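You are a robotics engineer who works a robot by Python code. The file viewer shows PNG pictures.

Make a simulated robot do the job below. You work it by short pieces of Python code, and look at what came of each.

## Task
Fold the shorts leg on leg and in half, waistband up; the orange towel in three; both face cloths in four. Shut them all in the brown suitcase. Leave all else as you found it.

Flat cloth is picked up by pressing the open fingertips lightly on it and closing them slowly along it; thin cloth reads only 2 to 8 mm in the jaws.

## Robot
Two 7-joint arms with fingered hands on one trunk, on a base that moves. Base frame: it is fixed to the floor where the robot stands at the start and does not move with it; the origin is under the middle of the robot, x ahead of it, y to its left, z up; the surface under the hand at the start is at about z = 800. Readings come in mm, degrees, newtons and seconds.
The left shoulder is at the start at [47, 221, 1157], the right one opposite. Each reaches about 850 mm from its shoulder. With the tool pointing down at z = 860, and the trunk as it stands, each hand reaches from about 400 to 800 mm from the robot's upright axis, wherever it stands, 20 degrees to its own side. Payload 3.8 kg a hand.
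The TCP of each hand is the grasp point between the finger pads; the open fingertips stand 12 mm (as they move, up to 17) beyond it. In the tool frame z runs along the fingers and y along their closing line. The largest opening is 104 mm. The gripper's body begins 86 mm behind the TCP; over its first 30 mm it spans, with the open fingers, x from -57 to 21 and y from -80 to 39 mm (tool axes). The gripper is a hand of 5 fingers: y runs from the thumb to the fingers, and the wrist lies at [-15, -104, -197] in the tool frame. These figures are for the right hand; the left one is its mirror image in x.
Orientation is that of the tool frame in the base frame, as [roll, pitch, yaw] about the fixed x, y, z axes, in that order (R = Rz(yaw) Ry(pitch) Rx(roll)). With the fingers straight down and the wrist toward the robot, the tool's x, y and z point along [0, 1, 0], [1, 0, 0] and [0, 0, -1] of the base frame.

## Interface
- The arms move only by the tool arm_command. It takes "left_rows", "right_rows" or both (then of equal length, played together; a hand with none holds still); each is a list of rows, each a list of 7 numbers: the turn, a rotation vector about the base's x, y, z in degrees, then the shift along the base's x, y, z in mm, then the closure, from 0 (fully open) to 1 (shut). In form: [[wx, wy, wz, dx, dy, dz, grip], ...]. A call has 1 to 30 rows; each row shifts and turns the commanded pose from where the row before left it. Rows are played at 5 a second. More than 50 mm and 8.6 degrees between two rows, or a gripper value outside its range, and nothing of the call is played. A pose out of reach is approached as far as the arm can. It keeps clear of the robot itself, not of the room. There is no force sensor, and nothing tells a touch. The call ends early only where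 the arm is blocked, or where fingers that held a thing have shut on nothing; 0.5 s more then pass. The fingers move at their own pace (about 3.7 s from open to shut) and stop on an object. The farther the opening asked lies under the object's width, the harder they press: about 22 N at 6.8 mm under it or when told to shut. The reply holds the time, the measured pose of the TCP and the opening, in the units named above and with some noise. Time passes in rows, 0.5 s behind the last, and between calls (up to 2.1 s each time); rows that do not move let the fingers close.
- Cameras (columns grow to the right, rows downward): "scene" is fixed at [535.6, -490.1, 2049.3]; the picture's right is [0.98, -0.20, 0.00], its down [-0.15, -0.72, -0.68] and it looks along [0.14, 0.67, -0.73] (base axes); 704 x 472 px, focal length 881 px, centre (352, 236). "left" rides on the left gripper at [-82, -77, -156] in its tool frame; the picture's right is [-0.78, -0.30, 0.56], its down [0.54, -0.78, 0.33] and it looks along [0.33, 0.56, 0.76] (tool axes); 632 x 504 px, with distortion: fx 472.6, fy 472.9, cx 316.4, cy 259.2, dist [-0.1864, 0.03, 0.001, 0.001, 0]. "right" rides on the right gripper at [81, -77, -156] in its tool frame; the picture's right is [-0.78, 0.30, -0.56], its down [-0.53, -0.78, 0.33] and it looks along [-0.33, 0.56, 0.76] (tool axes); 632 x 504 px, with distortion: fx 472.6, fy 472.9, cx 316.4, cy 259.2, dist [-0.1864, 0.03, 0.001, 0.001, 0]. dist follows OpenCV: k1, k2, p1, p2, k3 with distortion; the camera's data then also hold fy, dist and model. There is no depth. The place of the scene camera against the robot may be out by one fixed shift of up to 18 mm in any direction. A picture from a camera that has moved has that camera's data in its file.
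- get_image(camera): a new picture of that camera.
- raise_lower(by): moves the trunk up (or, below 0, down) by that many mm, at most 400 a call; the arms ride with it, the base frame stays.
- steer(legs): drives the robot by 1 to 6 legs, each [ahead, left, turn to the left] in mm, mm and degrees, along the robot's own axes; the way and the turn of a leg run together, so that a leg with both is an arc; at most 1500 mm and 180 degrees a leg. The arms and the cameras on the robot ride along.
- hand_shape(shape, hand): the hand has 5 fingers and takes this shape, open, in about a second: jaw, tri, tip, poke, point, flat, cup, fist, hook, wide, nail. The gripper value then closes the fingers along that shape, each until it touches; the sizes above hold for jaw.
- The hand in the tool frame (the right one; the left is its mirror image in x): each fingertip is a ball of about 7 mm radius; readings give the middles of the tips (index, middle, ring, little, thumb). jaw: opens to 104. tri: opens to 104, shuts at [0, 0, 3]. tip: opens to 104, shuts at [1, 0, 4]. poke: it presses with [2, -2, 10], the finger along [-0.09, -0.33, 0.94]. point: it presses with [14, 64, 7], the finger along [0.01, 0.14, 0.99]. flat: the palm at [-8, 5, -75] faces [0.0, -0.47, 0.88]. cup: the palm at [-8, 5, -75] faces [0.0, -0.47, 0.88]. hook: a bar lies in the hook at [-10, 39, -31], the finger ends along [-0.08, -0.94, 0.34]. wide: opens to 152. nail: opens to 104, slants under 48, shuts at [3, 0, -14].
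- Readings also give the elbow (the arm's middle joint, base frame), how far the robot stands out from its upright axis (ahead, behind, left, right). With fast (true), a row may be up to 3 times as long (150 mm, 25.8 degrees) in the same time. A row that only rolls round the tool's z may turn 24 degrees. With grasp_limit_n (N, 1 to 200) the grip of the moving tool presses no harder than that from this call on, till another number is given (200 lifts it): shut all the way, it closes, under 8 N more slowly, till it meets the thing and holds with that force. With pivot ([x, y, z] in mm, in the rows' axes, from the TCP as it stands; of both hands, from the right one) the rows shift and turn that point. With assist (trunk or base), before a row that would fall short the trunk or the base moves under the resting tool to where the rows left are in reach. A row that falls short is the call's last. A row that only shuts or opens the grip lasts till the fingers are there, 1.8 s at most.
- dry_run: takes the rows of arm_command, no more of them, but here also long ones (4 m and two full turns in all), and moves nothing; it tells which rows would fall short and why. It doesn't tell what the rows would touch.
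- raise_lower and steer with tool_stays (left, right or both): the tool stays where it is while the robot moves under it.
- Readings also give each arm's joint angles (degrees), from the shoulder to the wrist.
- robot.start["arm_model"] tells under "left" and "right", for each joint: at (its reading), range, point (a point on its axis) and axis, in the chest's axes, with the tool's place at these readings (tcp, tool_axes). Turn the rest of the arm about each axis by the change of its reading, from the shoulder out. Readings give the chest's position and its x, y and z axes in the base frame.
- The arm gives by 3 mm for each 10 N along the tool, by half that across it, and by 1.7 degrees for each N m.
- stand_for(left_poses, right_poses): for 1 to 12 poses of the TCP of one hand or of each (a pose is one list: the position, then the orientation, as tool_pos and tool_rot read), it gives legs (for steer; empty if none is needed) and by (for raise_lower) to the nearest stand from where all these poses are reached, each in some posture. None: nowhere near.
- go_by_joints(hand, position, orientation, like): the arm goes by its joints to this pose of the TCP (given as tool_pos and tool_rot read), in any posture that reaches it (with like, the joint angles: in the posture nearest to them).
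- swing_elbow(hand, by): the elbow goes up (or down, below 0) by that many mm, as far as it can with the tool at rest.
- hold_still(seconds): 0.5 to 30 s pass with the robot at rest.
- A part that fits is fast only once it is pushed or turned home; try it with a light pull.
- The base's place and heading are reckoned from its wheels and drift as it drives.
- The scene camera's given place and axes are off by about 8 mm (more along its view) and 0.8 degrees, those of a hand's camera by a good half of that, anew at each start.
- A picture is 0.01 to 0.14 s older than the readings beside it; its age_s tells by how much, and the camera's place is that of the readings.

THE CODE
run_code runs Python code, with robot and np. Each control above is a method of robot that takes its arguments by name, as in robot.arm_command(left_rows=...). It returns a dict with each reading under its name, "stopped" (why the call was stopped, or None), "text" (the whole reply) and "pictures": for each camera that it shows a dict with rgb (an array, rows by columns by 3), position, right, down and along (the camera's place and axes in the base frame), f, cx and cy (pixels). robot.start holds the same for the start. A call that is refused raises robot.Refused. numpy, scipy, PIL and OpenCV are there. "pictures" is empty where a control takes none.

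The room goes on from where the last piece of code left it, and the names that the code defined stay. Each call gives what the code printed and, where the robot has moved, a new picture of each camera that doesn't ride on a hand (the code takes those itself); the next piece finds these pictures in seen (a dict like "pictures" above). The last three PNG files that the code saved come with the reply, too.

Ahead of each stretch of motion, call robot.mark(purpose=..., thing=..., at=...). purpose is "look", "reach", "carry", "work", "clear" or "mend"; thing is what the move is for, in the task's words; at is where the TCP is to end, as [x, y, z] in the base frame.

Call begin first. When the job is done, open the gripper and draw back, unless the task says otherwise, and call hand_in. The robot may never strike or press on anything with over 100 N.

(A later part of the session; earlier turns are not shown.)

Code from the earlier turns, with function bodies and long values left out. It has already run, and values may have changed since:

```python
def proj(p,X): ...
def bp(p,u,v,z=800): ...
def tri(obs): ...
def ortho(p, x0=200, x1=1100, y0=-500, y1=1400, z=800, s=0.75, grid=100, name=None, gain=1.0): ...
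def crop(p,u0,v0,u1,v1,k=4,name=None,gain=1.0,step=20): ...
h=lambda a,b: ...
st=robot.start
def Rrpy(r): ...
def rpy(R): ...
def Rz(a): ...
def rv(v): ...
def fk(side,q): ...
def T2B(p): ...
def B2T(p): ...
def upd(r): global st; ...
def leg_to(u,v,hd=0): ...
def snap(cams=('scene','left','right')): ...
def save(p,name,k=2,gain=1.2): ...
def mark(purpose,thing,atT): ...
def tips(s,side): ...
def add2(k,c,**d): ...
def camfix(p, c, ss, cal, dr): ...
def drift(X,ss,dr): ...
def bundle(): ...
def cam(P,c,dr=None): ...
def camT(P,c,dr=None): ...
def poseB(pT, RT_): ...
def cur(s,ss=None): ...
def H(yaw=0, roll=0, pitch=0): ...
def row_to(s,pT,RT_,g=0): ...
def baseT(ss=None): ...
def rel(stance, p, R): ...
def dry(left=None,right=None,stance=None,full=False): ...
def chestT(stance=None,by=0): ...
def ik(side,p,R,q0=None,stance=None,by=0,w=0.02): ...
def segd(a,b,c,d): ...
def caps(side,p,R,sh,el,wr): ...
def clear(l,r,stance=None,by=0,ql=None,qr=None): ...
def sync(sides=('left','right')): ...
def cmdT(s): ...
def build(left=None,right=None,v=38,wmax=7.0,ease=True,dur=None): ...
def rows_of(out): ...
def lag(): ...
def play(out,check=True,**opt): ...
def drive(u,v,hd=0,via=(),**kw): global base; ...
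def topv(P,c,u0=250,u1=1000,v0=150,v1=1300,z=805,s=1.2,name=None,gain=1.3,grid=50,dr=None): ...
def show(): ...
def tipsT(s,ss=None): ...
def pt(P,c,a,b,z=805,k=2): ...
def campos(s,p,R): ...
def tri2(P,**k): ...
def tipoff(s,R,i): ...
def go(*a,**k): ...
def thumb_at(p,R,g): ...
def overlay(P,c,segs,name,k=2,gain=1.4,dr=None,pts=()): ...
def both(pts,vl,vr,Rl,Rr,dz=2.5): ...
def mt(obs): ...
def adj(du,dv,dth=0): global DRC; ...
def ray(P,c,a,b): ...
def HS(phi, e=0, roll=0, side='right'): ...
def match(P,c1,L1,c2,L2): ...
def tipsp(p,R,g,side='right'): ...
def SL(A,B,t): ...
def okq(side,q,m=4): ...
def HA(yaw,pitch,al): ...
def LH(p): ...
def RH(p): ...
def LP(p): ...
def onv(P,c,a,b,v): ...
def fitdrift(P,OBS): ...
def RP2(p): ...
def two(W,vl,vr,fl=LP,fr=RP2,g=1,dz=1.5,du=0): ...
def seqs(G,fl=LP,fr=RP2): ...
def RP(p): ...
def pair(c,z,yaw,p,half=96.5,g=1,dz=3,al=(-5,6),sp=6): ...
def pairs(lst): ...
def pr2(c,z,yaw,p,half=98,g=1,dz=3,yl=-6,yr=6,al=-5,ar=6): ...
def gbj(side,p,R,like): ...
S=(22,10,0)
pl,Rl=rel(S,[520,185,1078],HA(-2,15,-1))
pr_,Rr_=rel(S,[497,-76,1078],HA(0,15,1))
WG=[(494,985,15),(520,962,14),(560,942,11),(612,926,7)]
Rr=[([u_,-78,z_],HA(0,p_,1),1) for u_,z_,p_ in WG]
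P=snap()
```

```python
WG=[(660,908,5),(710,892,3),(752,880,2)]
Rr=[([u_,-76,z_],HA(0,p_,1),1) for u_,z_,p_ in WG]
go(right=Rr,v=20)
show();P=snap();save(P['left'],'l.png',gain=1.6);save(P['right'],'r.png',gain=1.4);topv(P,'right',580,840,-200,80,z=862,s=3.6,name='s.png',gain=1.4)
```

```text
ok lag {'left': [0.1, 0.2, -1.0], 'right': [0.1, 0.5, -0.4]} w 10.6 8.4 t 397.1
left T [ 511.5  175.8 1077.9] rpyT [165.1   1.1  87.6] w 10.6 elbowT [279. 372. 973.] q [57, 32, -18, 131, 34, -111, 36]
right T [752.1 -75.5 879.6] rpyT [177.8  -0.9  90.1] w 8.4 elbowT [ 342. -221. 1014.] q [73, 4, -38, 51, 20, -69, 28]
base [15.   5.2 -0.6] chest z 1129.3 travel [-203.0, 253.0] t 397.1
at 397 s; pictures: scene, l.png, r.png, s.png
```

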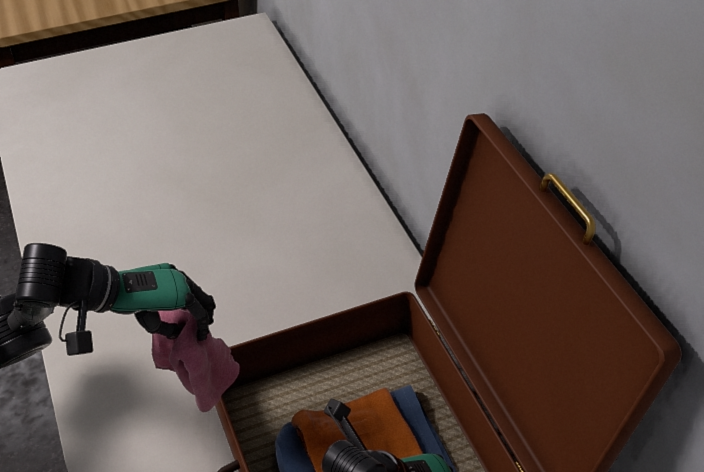

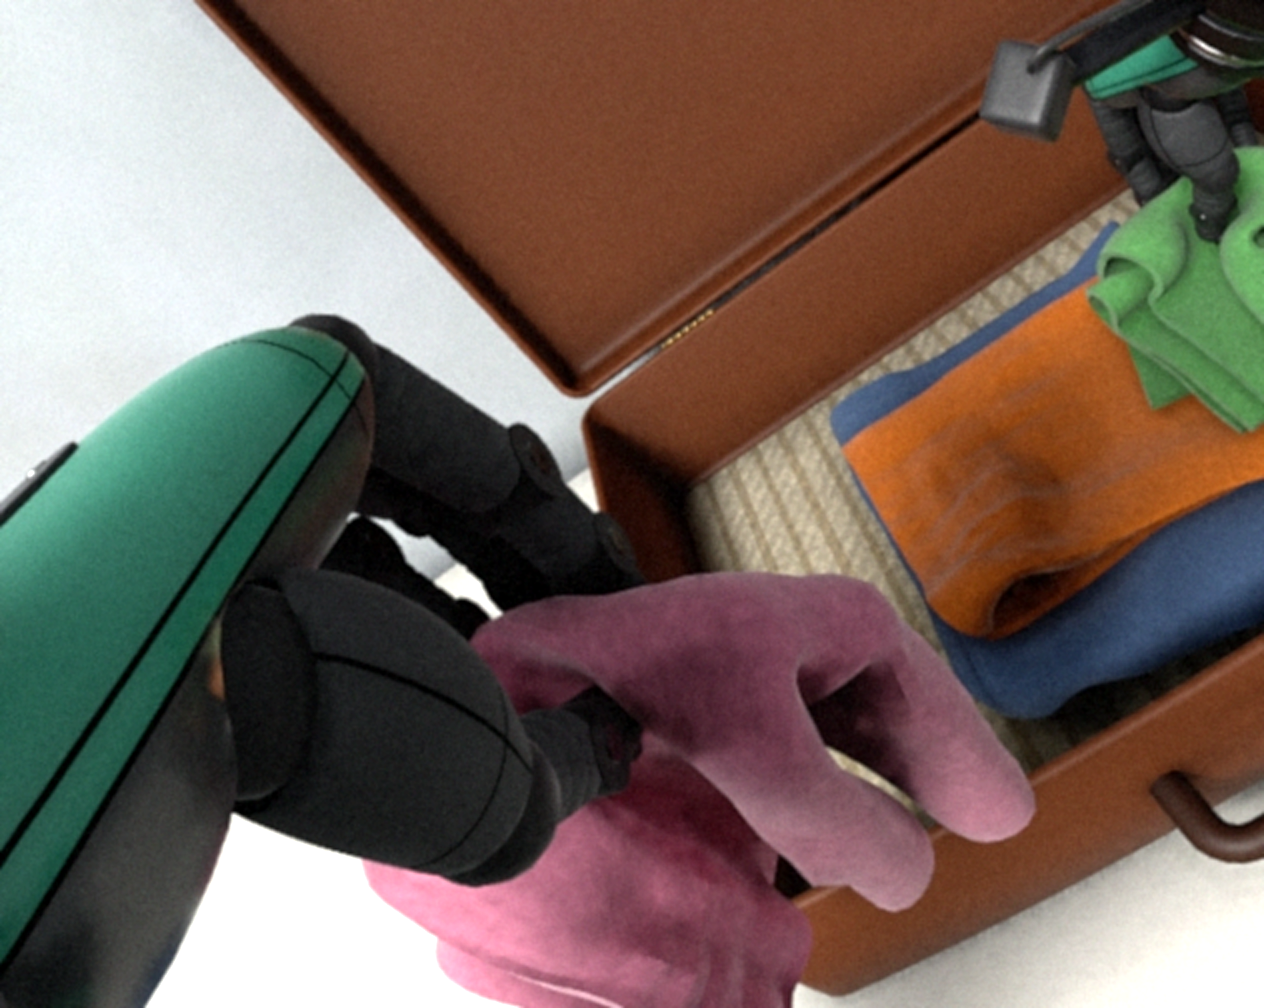

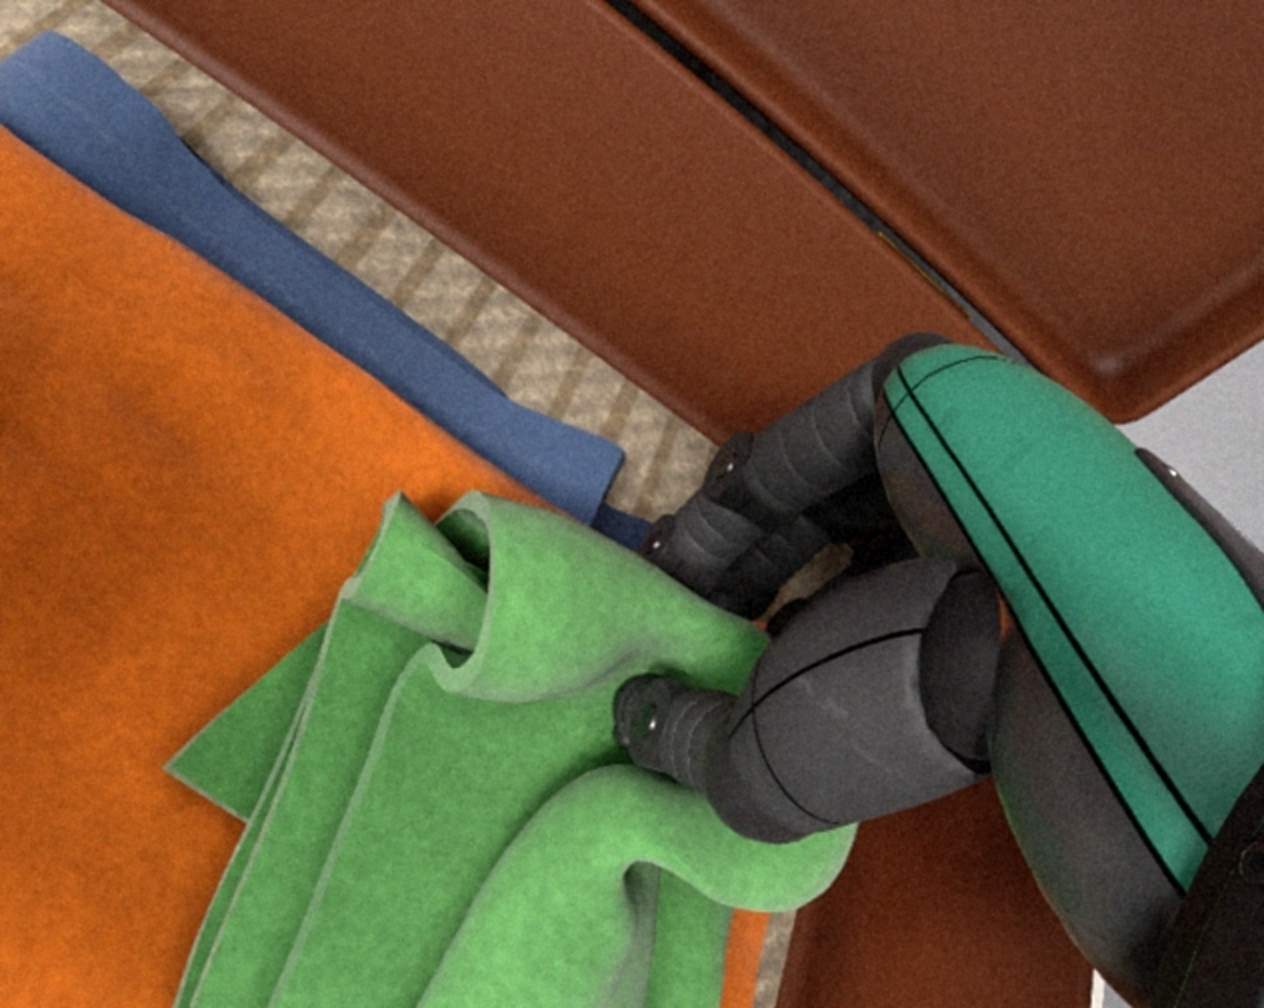

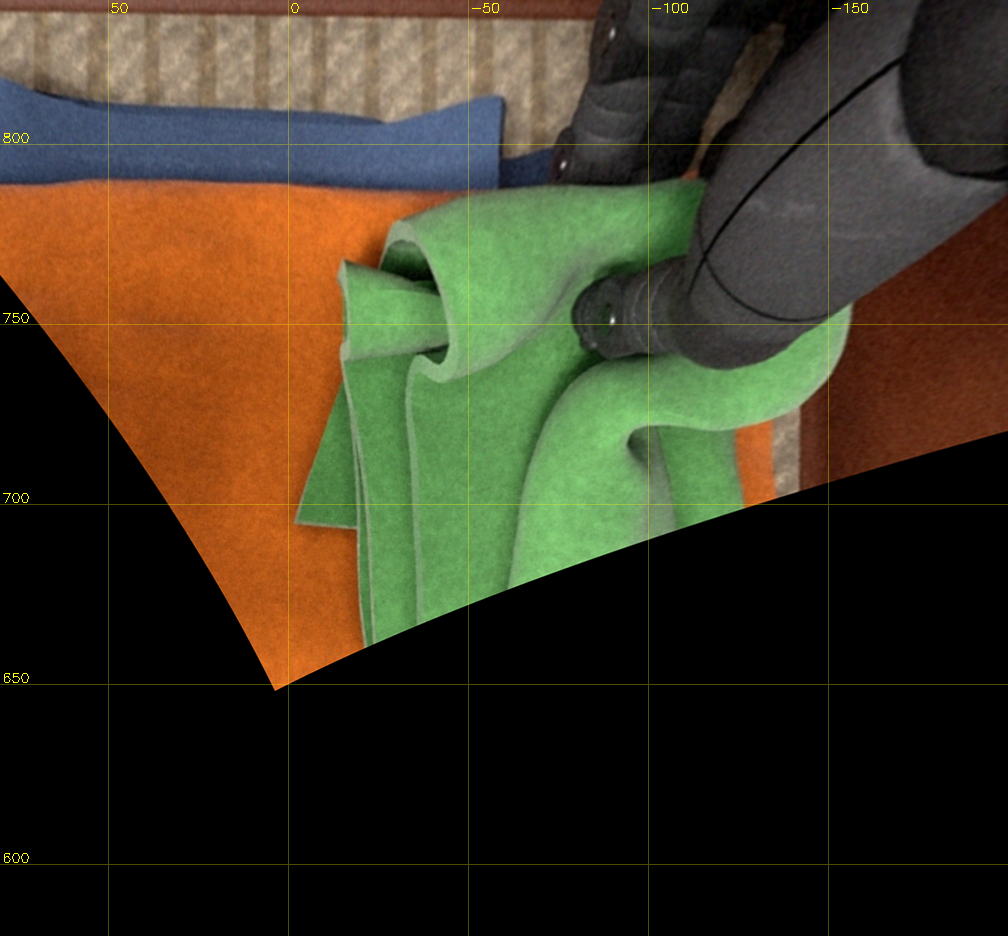

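```python
mark('clear','green face cloth',[715,-120,1000])
Rr=[([754,-76,876],HA(0,1,1),1),([766,-76,877],HA(0,2,1),0.8),([780,-76,880],HA(0,4,1),0.52),([778,-78,930],HA(0,6,1),0.45),([700,-125,1000],HA(0,4,1),0.45)]
print(dry(right=Rr))
go(right=Rr,dur=[1,4,5,3,4],ease=False)
show();P=snap();save(P['left'],'l.png',gain=1.6);save(P['right'],'r.png',gain=1.4);topv(P,'right',580,840,-200,80,z=862,s=3.6,name='s.png',gain=1.4)
```

```text
every row is in reach
ok lag {'left': [0.0, 0.1, -1.0], 'right': [-0.2, 0.4, -0.6]} w 10.6 55.9 t 401.1
left T [ 511.3  175.7 1077.9] rpyT [165.1   1.1  87.6] w 10.6 elbowT [277. 372. 973.] q [57, 32, -18, 131, 33, -111, 36]
right T [ 699.8 -124.6  999.4] rpyT [175.6  -0.8  89.9] w 55.9 elbowT [ 336. -280. 1016.] q [73, 15, -33, 78, 25, -89, 28]
base [14.9  5.1 -0.6] chest z 1129.5 travel [-203.0, 253.0] t 401.1
at 401 s; pictures: scene, l.png, r.png, s.png
```

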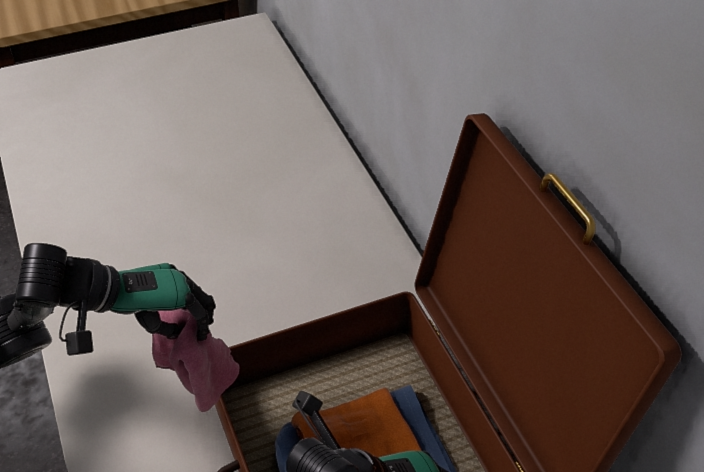

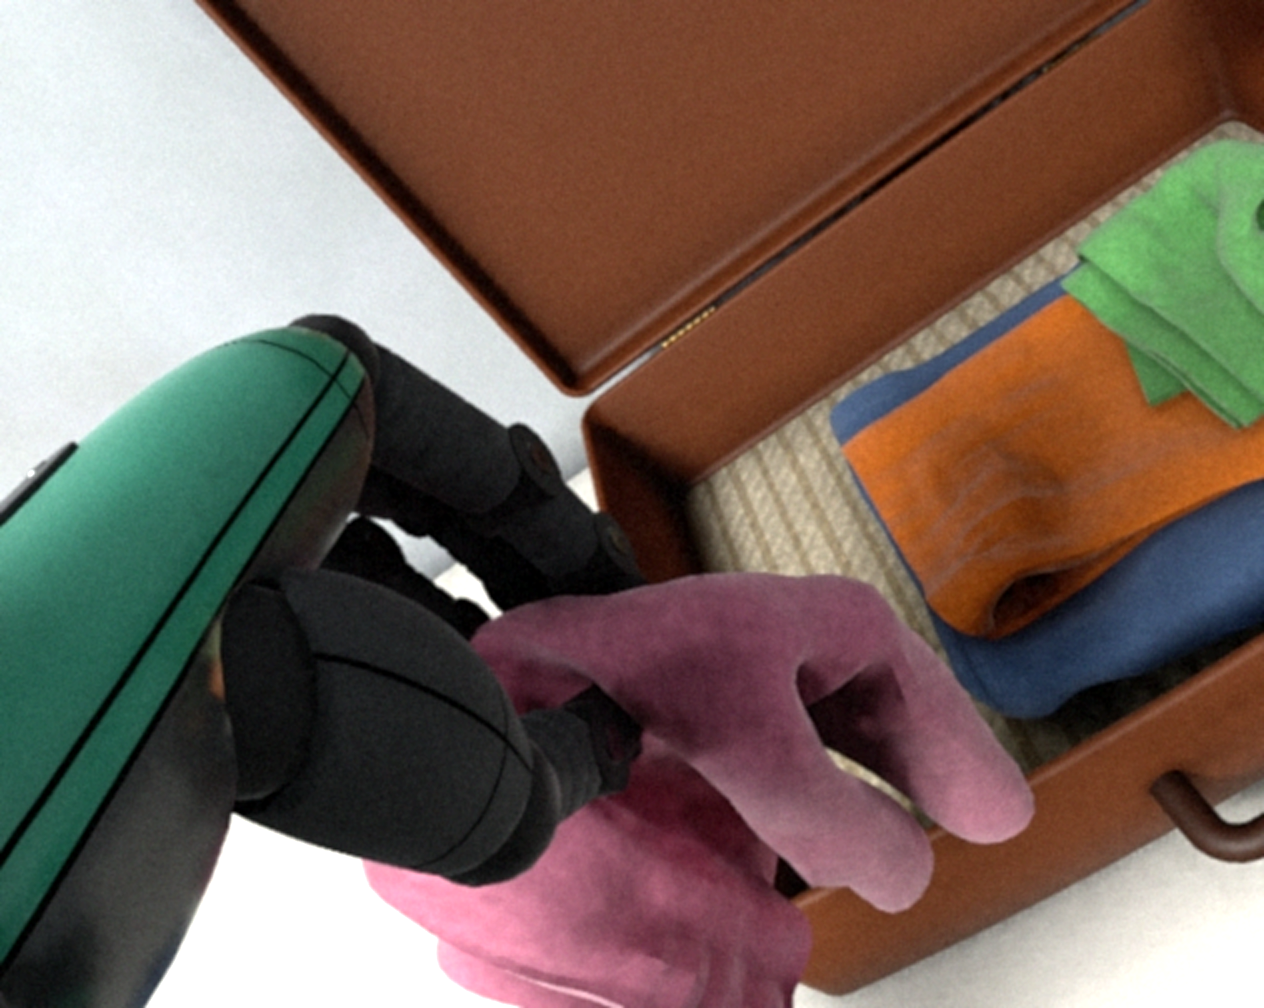

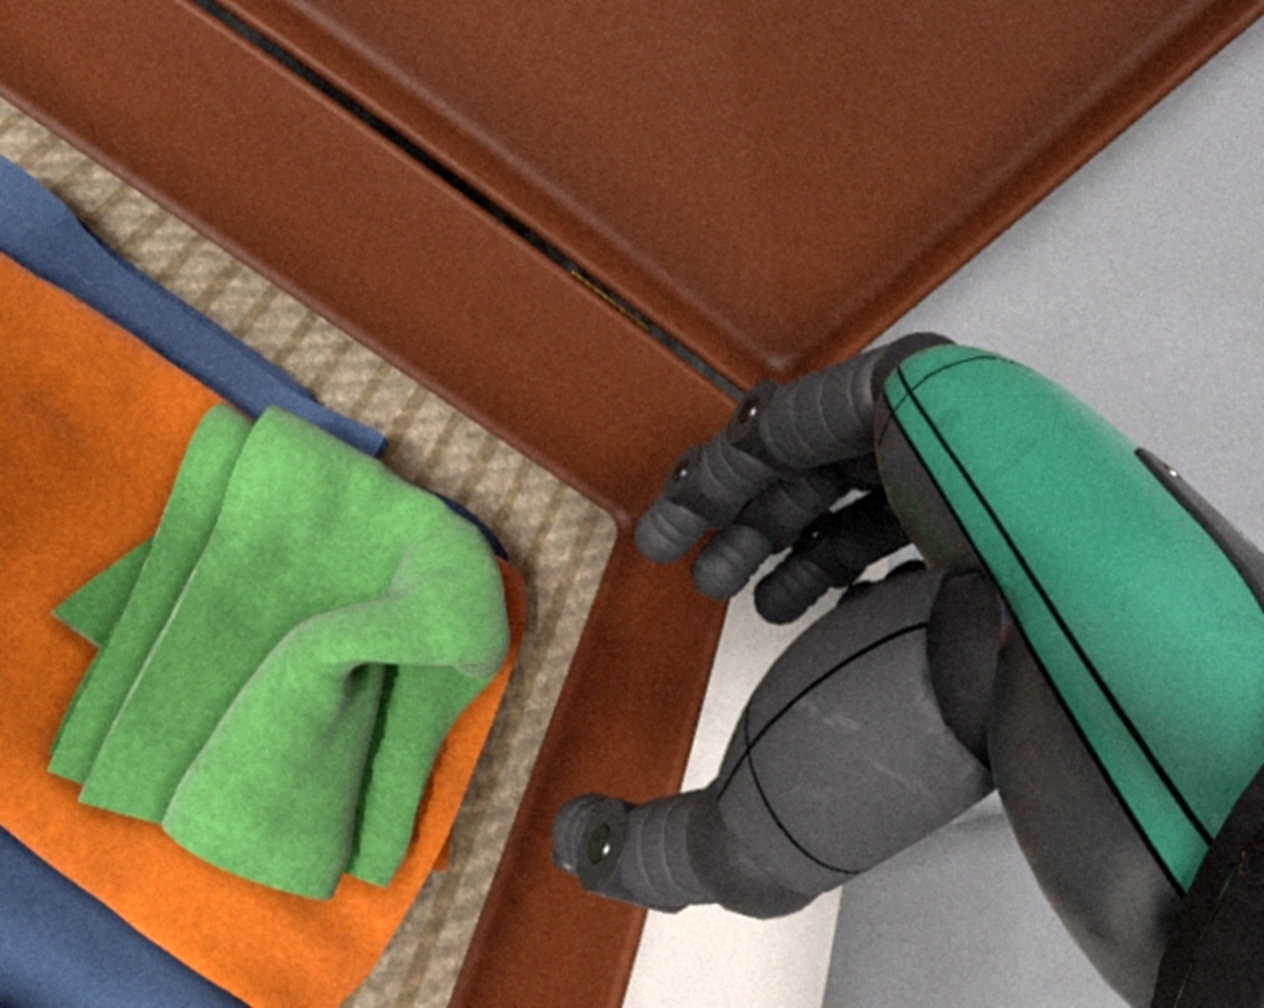

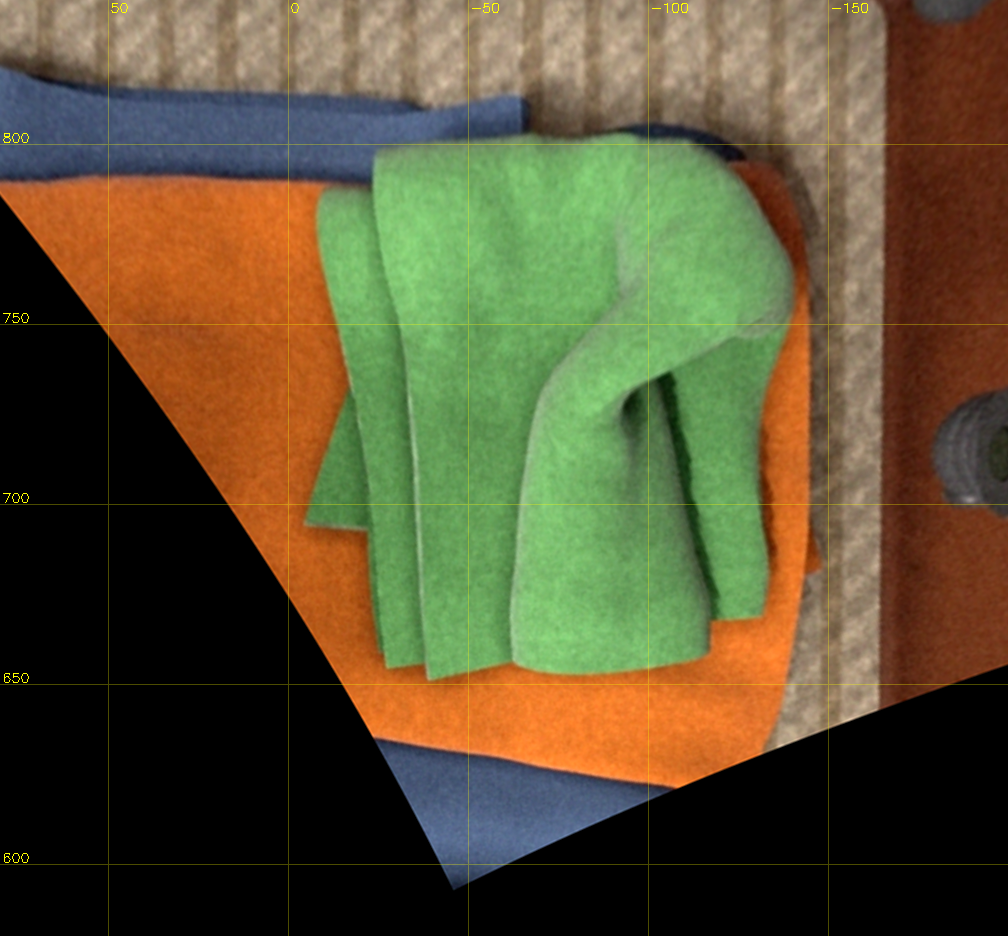

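```python
mark('work','green face cloth',[700,-122,881])
Rg=HA(25,2,2)
Rr=[([700,-45,945],HA(18,3,2),0.52),([700,-27,905],Rg,0.55),([700,-36,890],Rg,0.55),([700,-72,887],Rg,0.55),([700,-105,882],Rg,0.55),([700,-122,881],Rg,0.55)]
print(dry(right=Rr));clear(cur('left')[:2],([700,-27,905],Rg))
go(right=Rr,v=[36,25,14,14,14,12])
show();P=snap();save(P['left'],'l.png',gain=1.6);save(P['right'],'r.png',gain=1.4);topv(P,'right',580,840,-200,80,z=862,s=3.6,name='s.png',gain=1.4)
```

```text
every row is in reach
None gap 120 (5, 6) L err 0.0 [  57.   32.  -17.  131.   33. -111.   36.] el [277. 372. 973.] | R err 0.0 [ 69.   7. -36.  65.  35. -74.   6.] el [ 332. -238.  993.]
ok lag {'left': [0.2, 0.1, -1.0], 'right': [0.0, 0.4, -0.3]} w 10.6 47.1 t 404.5
left T [ 511.5  175.7 1077.9] rpyT [165.1   1.1  87.6] w 10.6 elbowT [277. 372. 973.] q [57, 32, -18, 131, 33, -111, 36]
right T [ 700.  -121.6  880.7] rpyT [177.8  -1.9 115.1] w 47.1 elbowT [ 312. -297.  978.] q [64, 19, -33, 70, 42, -72, -1]
base [15.   5.2 -0.6] chest z 1129.7 travel [-203.0, 253.0] t 404.5
at 404 s; pictures: scene, l.png, r.png, s.png
```

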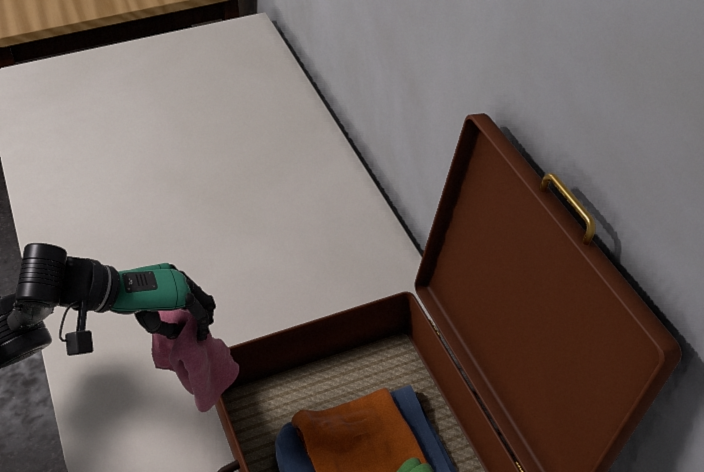

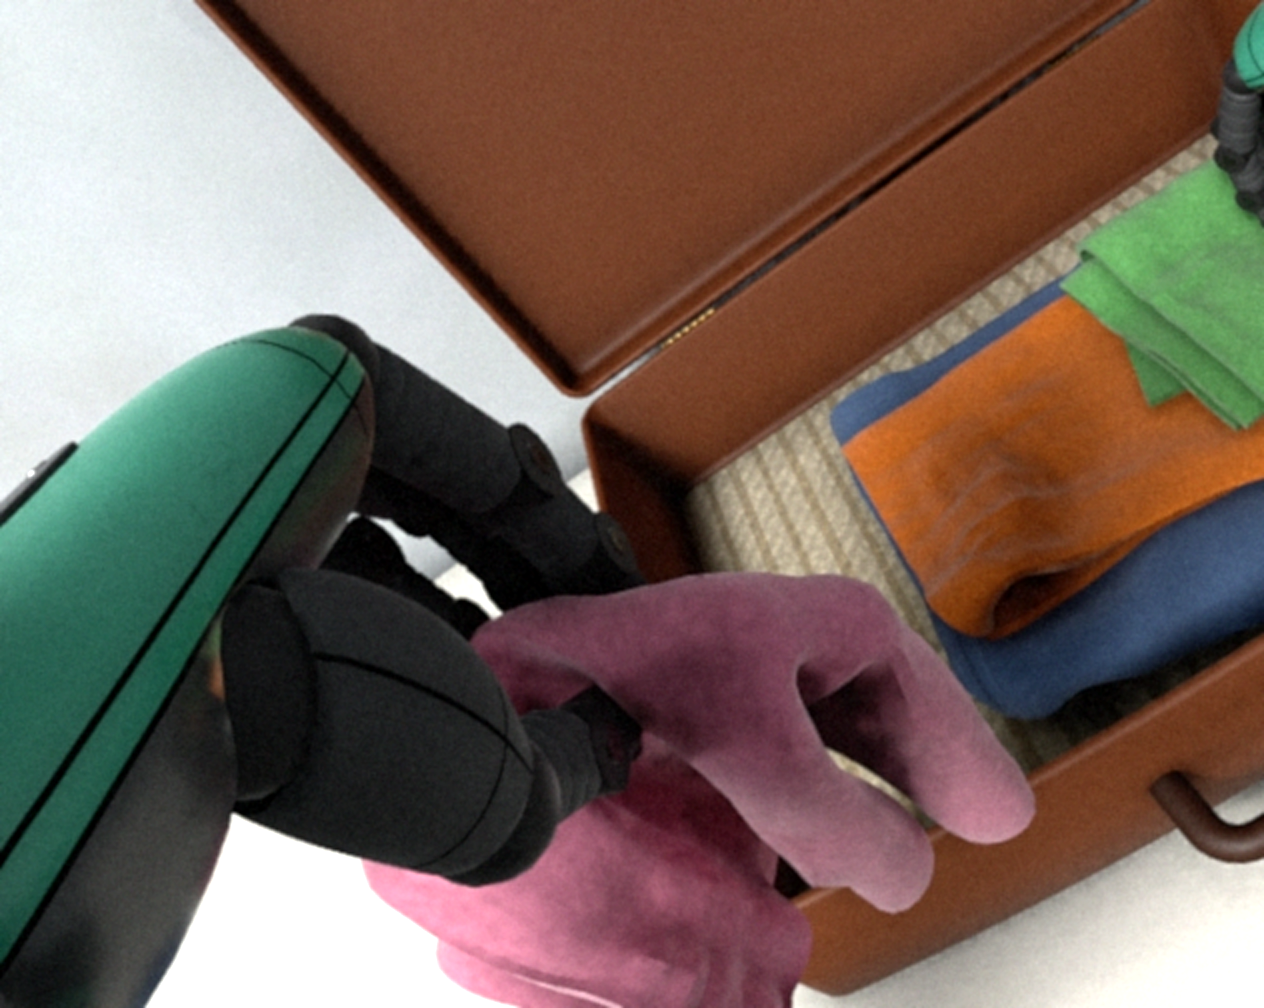

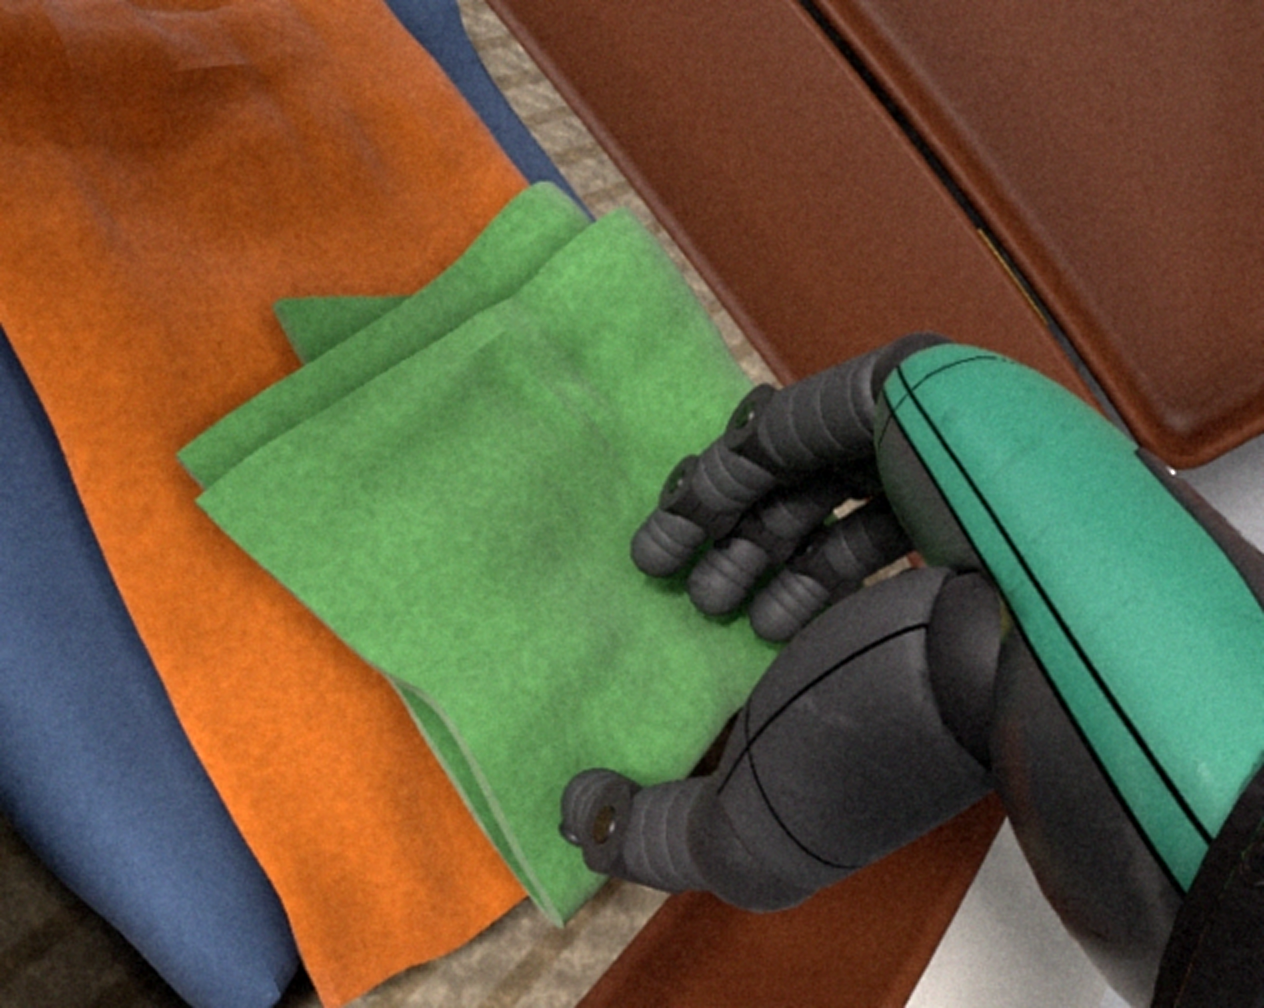

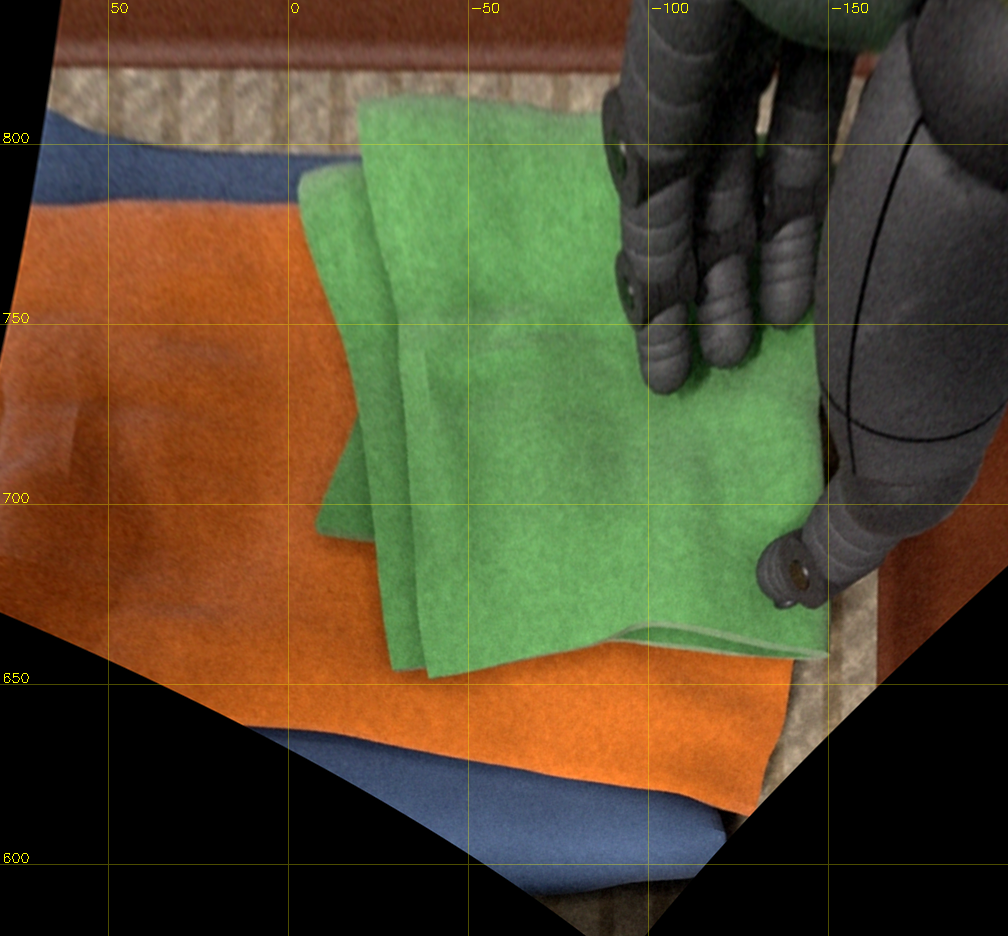

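```python
mark('carry','pink face cloth',[756,62,884])
RW=HA(22,6,2)
L=[([508,160,1070],HA(-2,16,-1),1),([498,85,1030],HA(-1,18,-1),1),([492,64,985],HA(0,17,-1),1),([520,62,962],HA(0,14,-1),1),([560,62,942],HA(0,11,-1),1),([612,62,926],HA(0,7,-1),1)]
Rr=[([698,-126,935],HA(25,3,2),0.5),([660,-165,985],RW,0.45),([630,-195,1000],RW,0.45)]+[([630,-195,1000],RW,0.45)]*3
print(dry(left=L+[([756,62,884],HA(0,2,-1),1),([780,62,884],HA(0,4,-1),1)],right=Rr+Rr[-2:]))
for l in L[1:]+[([756,62,884],HA(0,2,-1),1)]: clear(l[:2],([630,-195,1000],RW))
print(st['text'])
```

```text
every row is in reach
None gap 162 (6, 6) L err 0.0 [  55.   25.  -36.  134.   16. -110.   47.] el [285. 331. 951.] | R err 0.0 [ 61.  33. -22.  96.  50. -87.   6.] el [ 282. -368.  987.]
None gap 150 (6, 6) L err 0.0 [  51.   25.  -42.  134.    9. -107.   51.] el [270. 326. 931.] | R err 0.0 [ 61.  33. -22.  96.  50. -87.   6.] el [ 282. -368.  987.]
None gap 130 (6, 6) L err 0.0 [  50.   23.  -42.  127.   10. -103.   49.] el [269. 321. 928.] | R err 0.0 [ 61.  33. -22.  96.  50. -87.   6.] el [ 282. -368.  987.]
None gap 112 (6, 6) L err 0.0 [ 51.  21. -40. 117.  12. -97.  46.] el [276. 311. 930.] | R err 0.0 [ 61.  33. -22.  96.  50. -87.   6.] el [ 282. -368.  987.]
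None gap 105 (6, 6) L err 0.0 [ 56.  17. -39. 102.  15. -92.  42.] el [294. 291. 942.] | R err 0.0 [ 61.  33. -22.  96.  50. -87.   6.] el [ 282. -368.  987.]
None gap 119 (6, 5) L err 0.0 [ 74.   1. -36.  47.  17. -69.  28.] el [ 347.  210. 1021.] | R err 0.0 [ 61.  33. -22.  96.  50. -87.   6.] el [ 282. -368.  987.]
time: 404.5
left_tool_pos: [470.3, 264.2, 1077.9]
left_tool_rot: [165.1, 1.1, 98.7]
left_grip_width: 10.6
left_shape: jaw
left_fingertips: [[-5.5, 14.5, 3.6], [10.4, 16.9, 5.4], [28.3, 11.2, 1.6], [41.5, 11.0, -11.9], [6.3, -6.6, -0.5]]
left_joint angles: [57.0, 32.4, -17.5, 131.1, 33.4, -110.8, 36.2]
left_elbow: [203.0, 411.9, 973.1]
right_tool_pos: [712.3, 8.6, 880.7]
right_tool_rot: [177.8, -1.9, 126.2]
right_grip_width: 47.1
right_shape: jaw
right_fingertips: [[6.2, 30.9, 3.2], [-11.1, 31.5, 4.8], [-27.2, 30.4, -0.3], [-43.6, 33.2, -12.0], [0.8, -29.9, 3.6]]
right_joint angles: [63.9, 18.6, -33.3, 70.4, 42.5, -71.7, -0.7]
right_elbow: [365.0, -238.1, 978.0]
right joints allow a turn about the tool's z of: [100.0, -50.0]
trunk travel left (down, up): [-203.0, 253.0]
robot x, y, heading: [15.7, 1.7, 10.5]
stands out: [760.0, 350.0, 440.0, 380.0]
chest position: [32.6, 3.3, 1129.7]
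chest axes: [[0.9689, 0.1818, -0.1681], [-0.1844, 0.9828, 0.0001], [0.1652, 0.0309, 0.9858]]
at 404 s; pictures: scene
```

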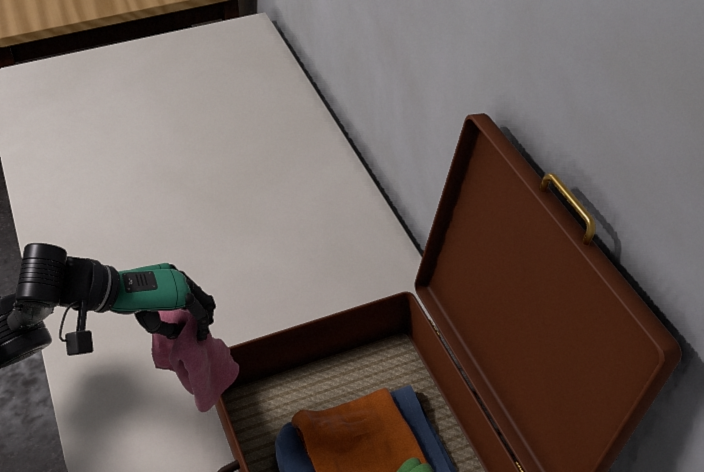

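```python
go(left=L,right=Rr,v=[25,35,25,18,18,18])
show();P=snap();save(P['left'],'l.png',gain=1.6);save(P['right'],'r.png',gain=1.4);crop(P['scene'],150,330,450,472,k=4,name='s.png',gain=1.5)
```

```text
ok lag {'left': [0.6, 0.4, -0.7], 'right': [0.1, 0.8, -0.9]} w 10.3 55.9 t 408.1
left T [612.6  62.4 925.3] rpyT [173.1   0.9  89.6] w 10.3 elbowT [302. 313. 963.] q [60, 22, -46, 102, 21, -90, 47]
right T [ 630.1 -194.2  999.1] rpyT [173.8  -2.  112.4] w 55.9 elbowT [ 282. -368.  986.] q [61, 33, -22, 96, 50, -87, 6]
base [15.   5.2 -0.6] chest z 1129.8 travel [-203.0, 253.0] t 408.1
at 408 s; pictures: scene, l.png, r.png, s.png
```

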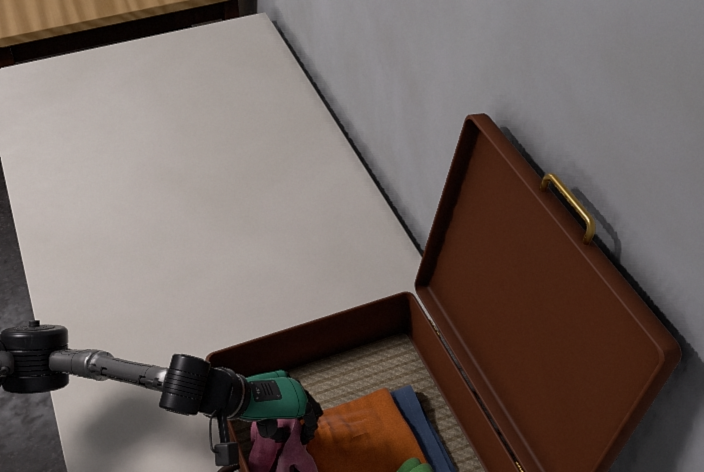

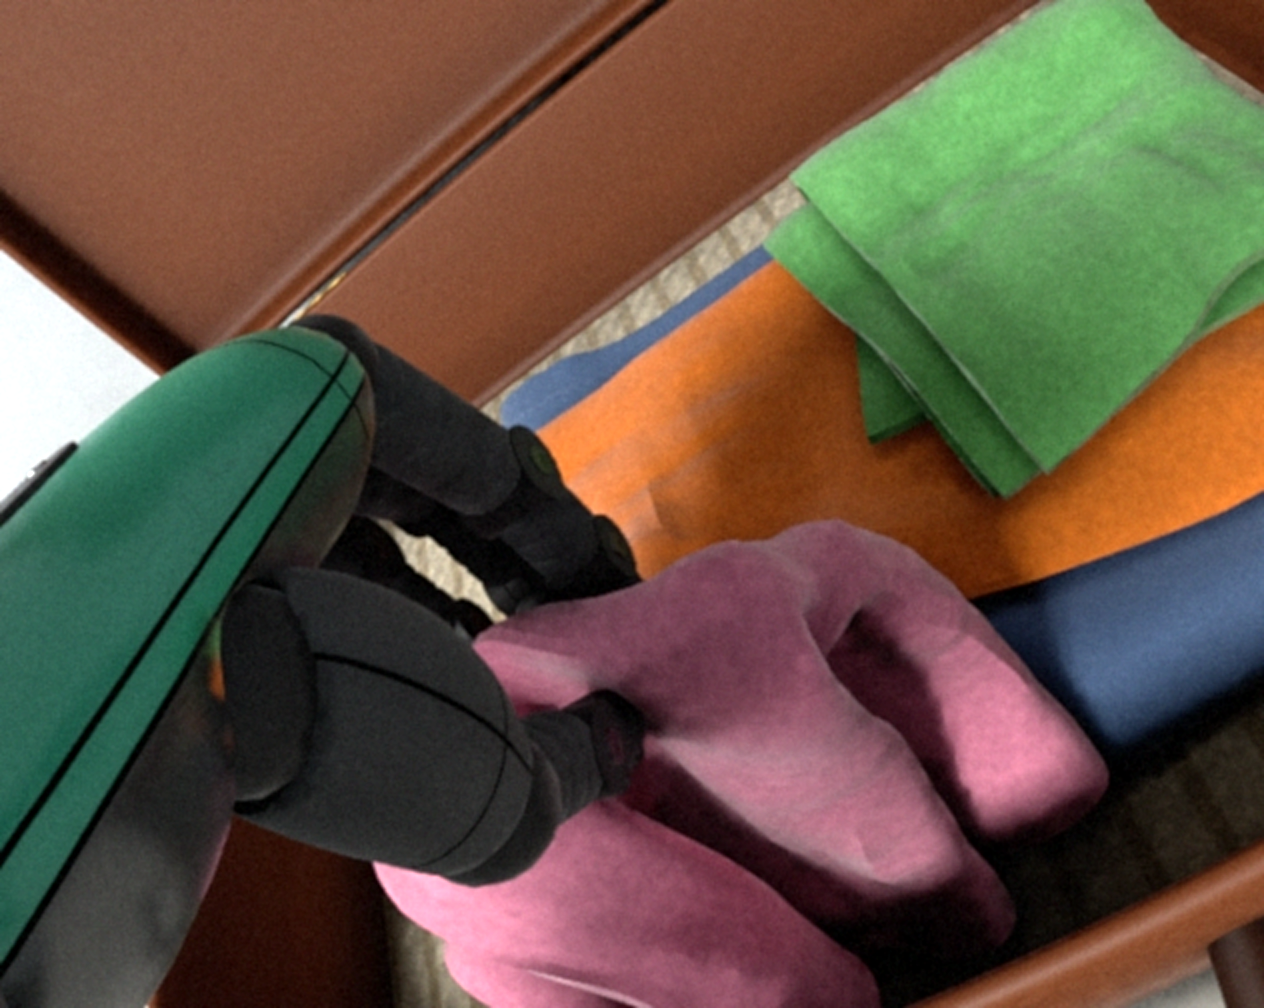

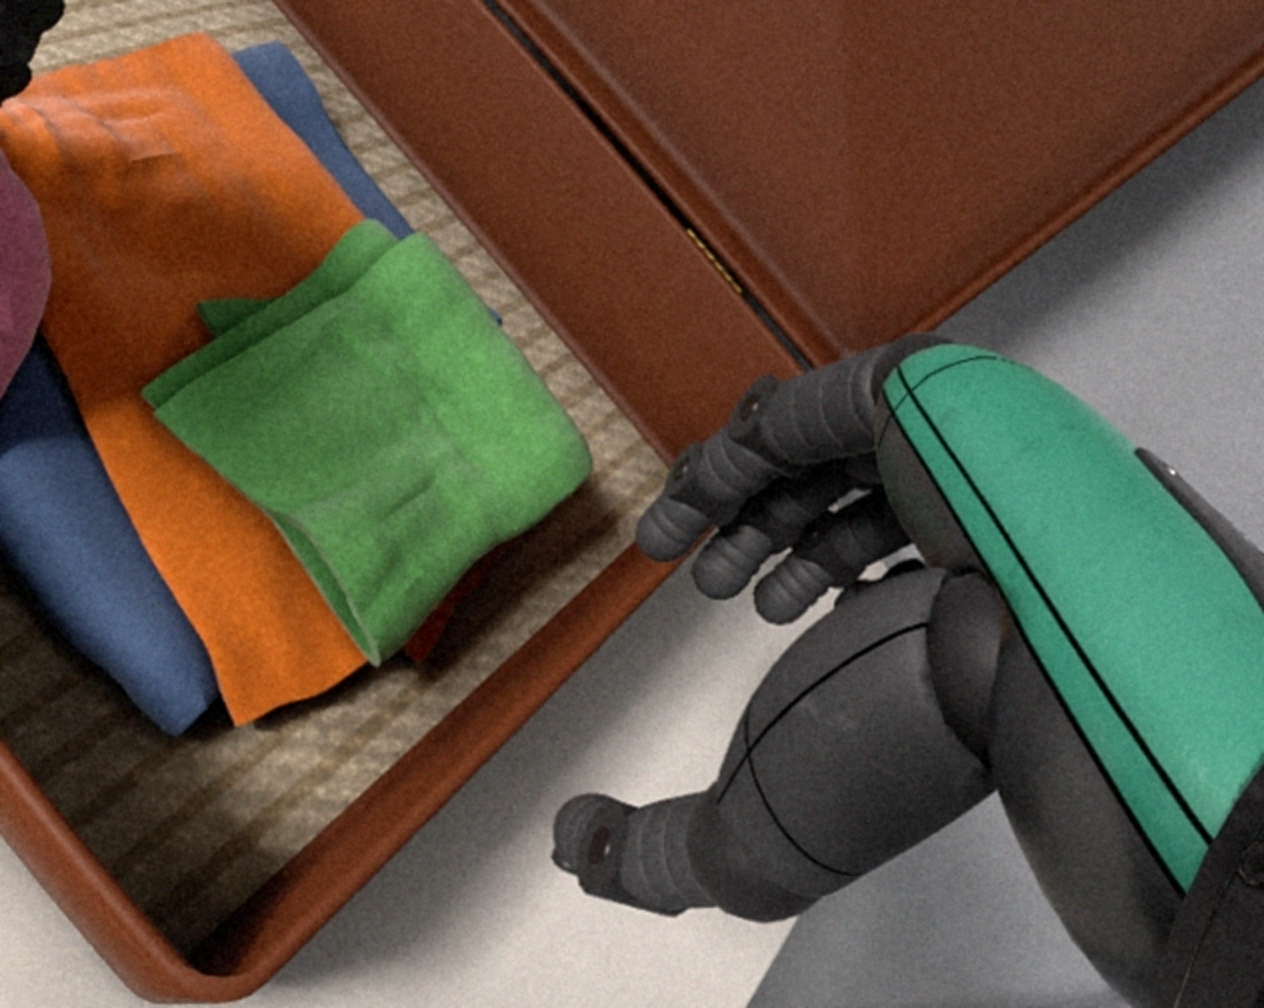

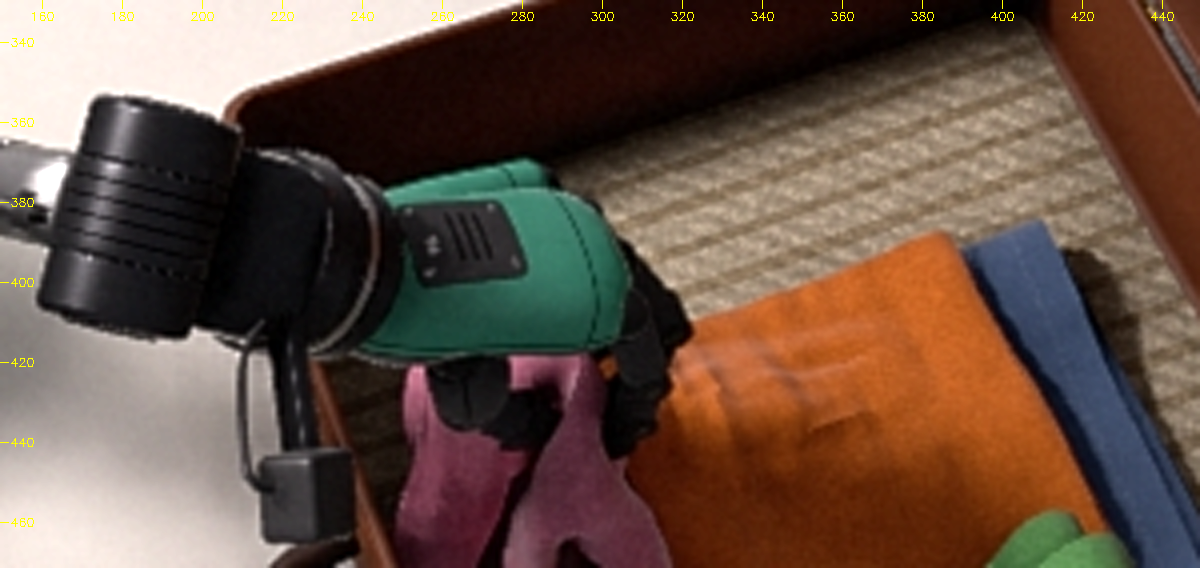

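```python
L=[([u_,v_,z_],HA(0,p_,-1),1) for u_,v_,z_,p_ in [(662,63,916,5),(712,65,900,3),(756,66,886,2)]]
go(left=L,v=18)
show();P=snap();save(P['left'],'l.png',gain=1.6);save(P['right'],'r.png',gain=1.4);crop(P['scene'],220,330,460,472,k=5,name='s.png',gain=1.5)
```

```text
ok lag {'left': [0.2, -0.5, -0.7], 'right': [0.2, 0.6, -1.0]} w 9.1 55.9 t 411.3
left T [756.2  65.5 885.3] rpyT [177.9   0.8  90. ] w 9.1 elbowT [ 351.  225. 1030.] q [77, 5, -45, 48, 25, -68, 32]
right T [ 630.2 -194.4  999. ] rpyT [173.8  -2.  112.4] w 55.9 elbowT [ 282. -368.  986.] q [61, 33, -22, 96, 50, -87, 6]
base [15.   5.2 -0.6] chest z 1129.5 travel [-203.0, 253.0] t 411.3
at 411 s; pictures: scene, l.png, r.png, s.png
```

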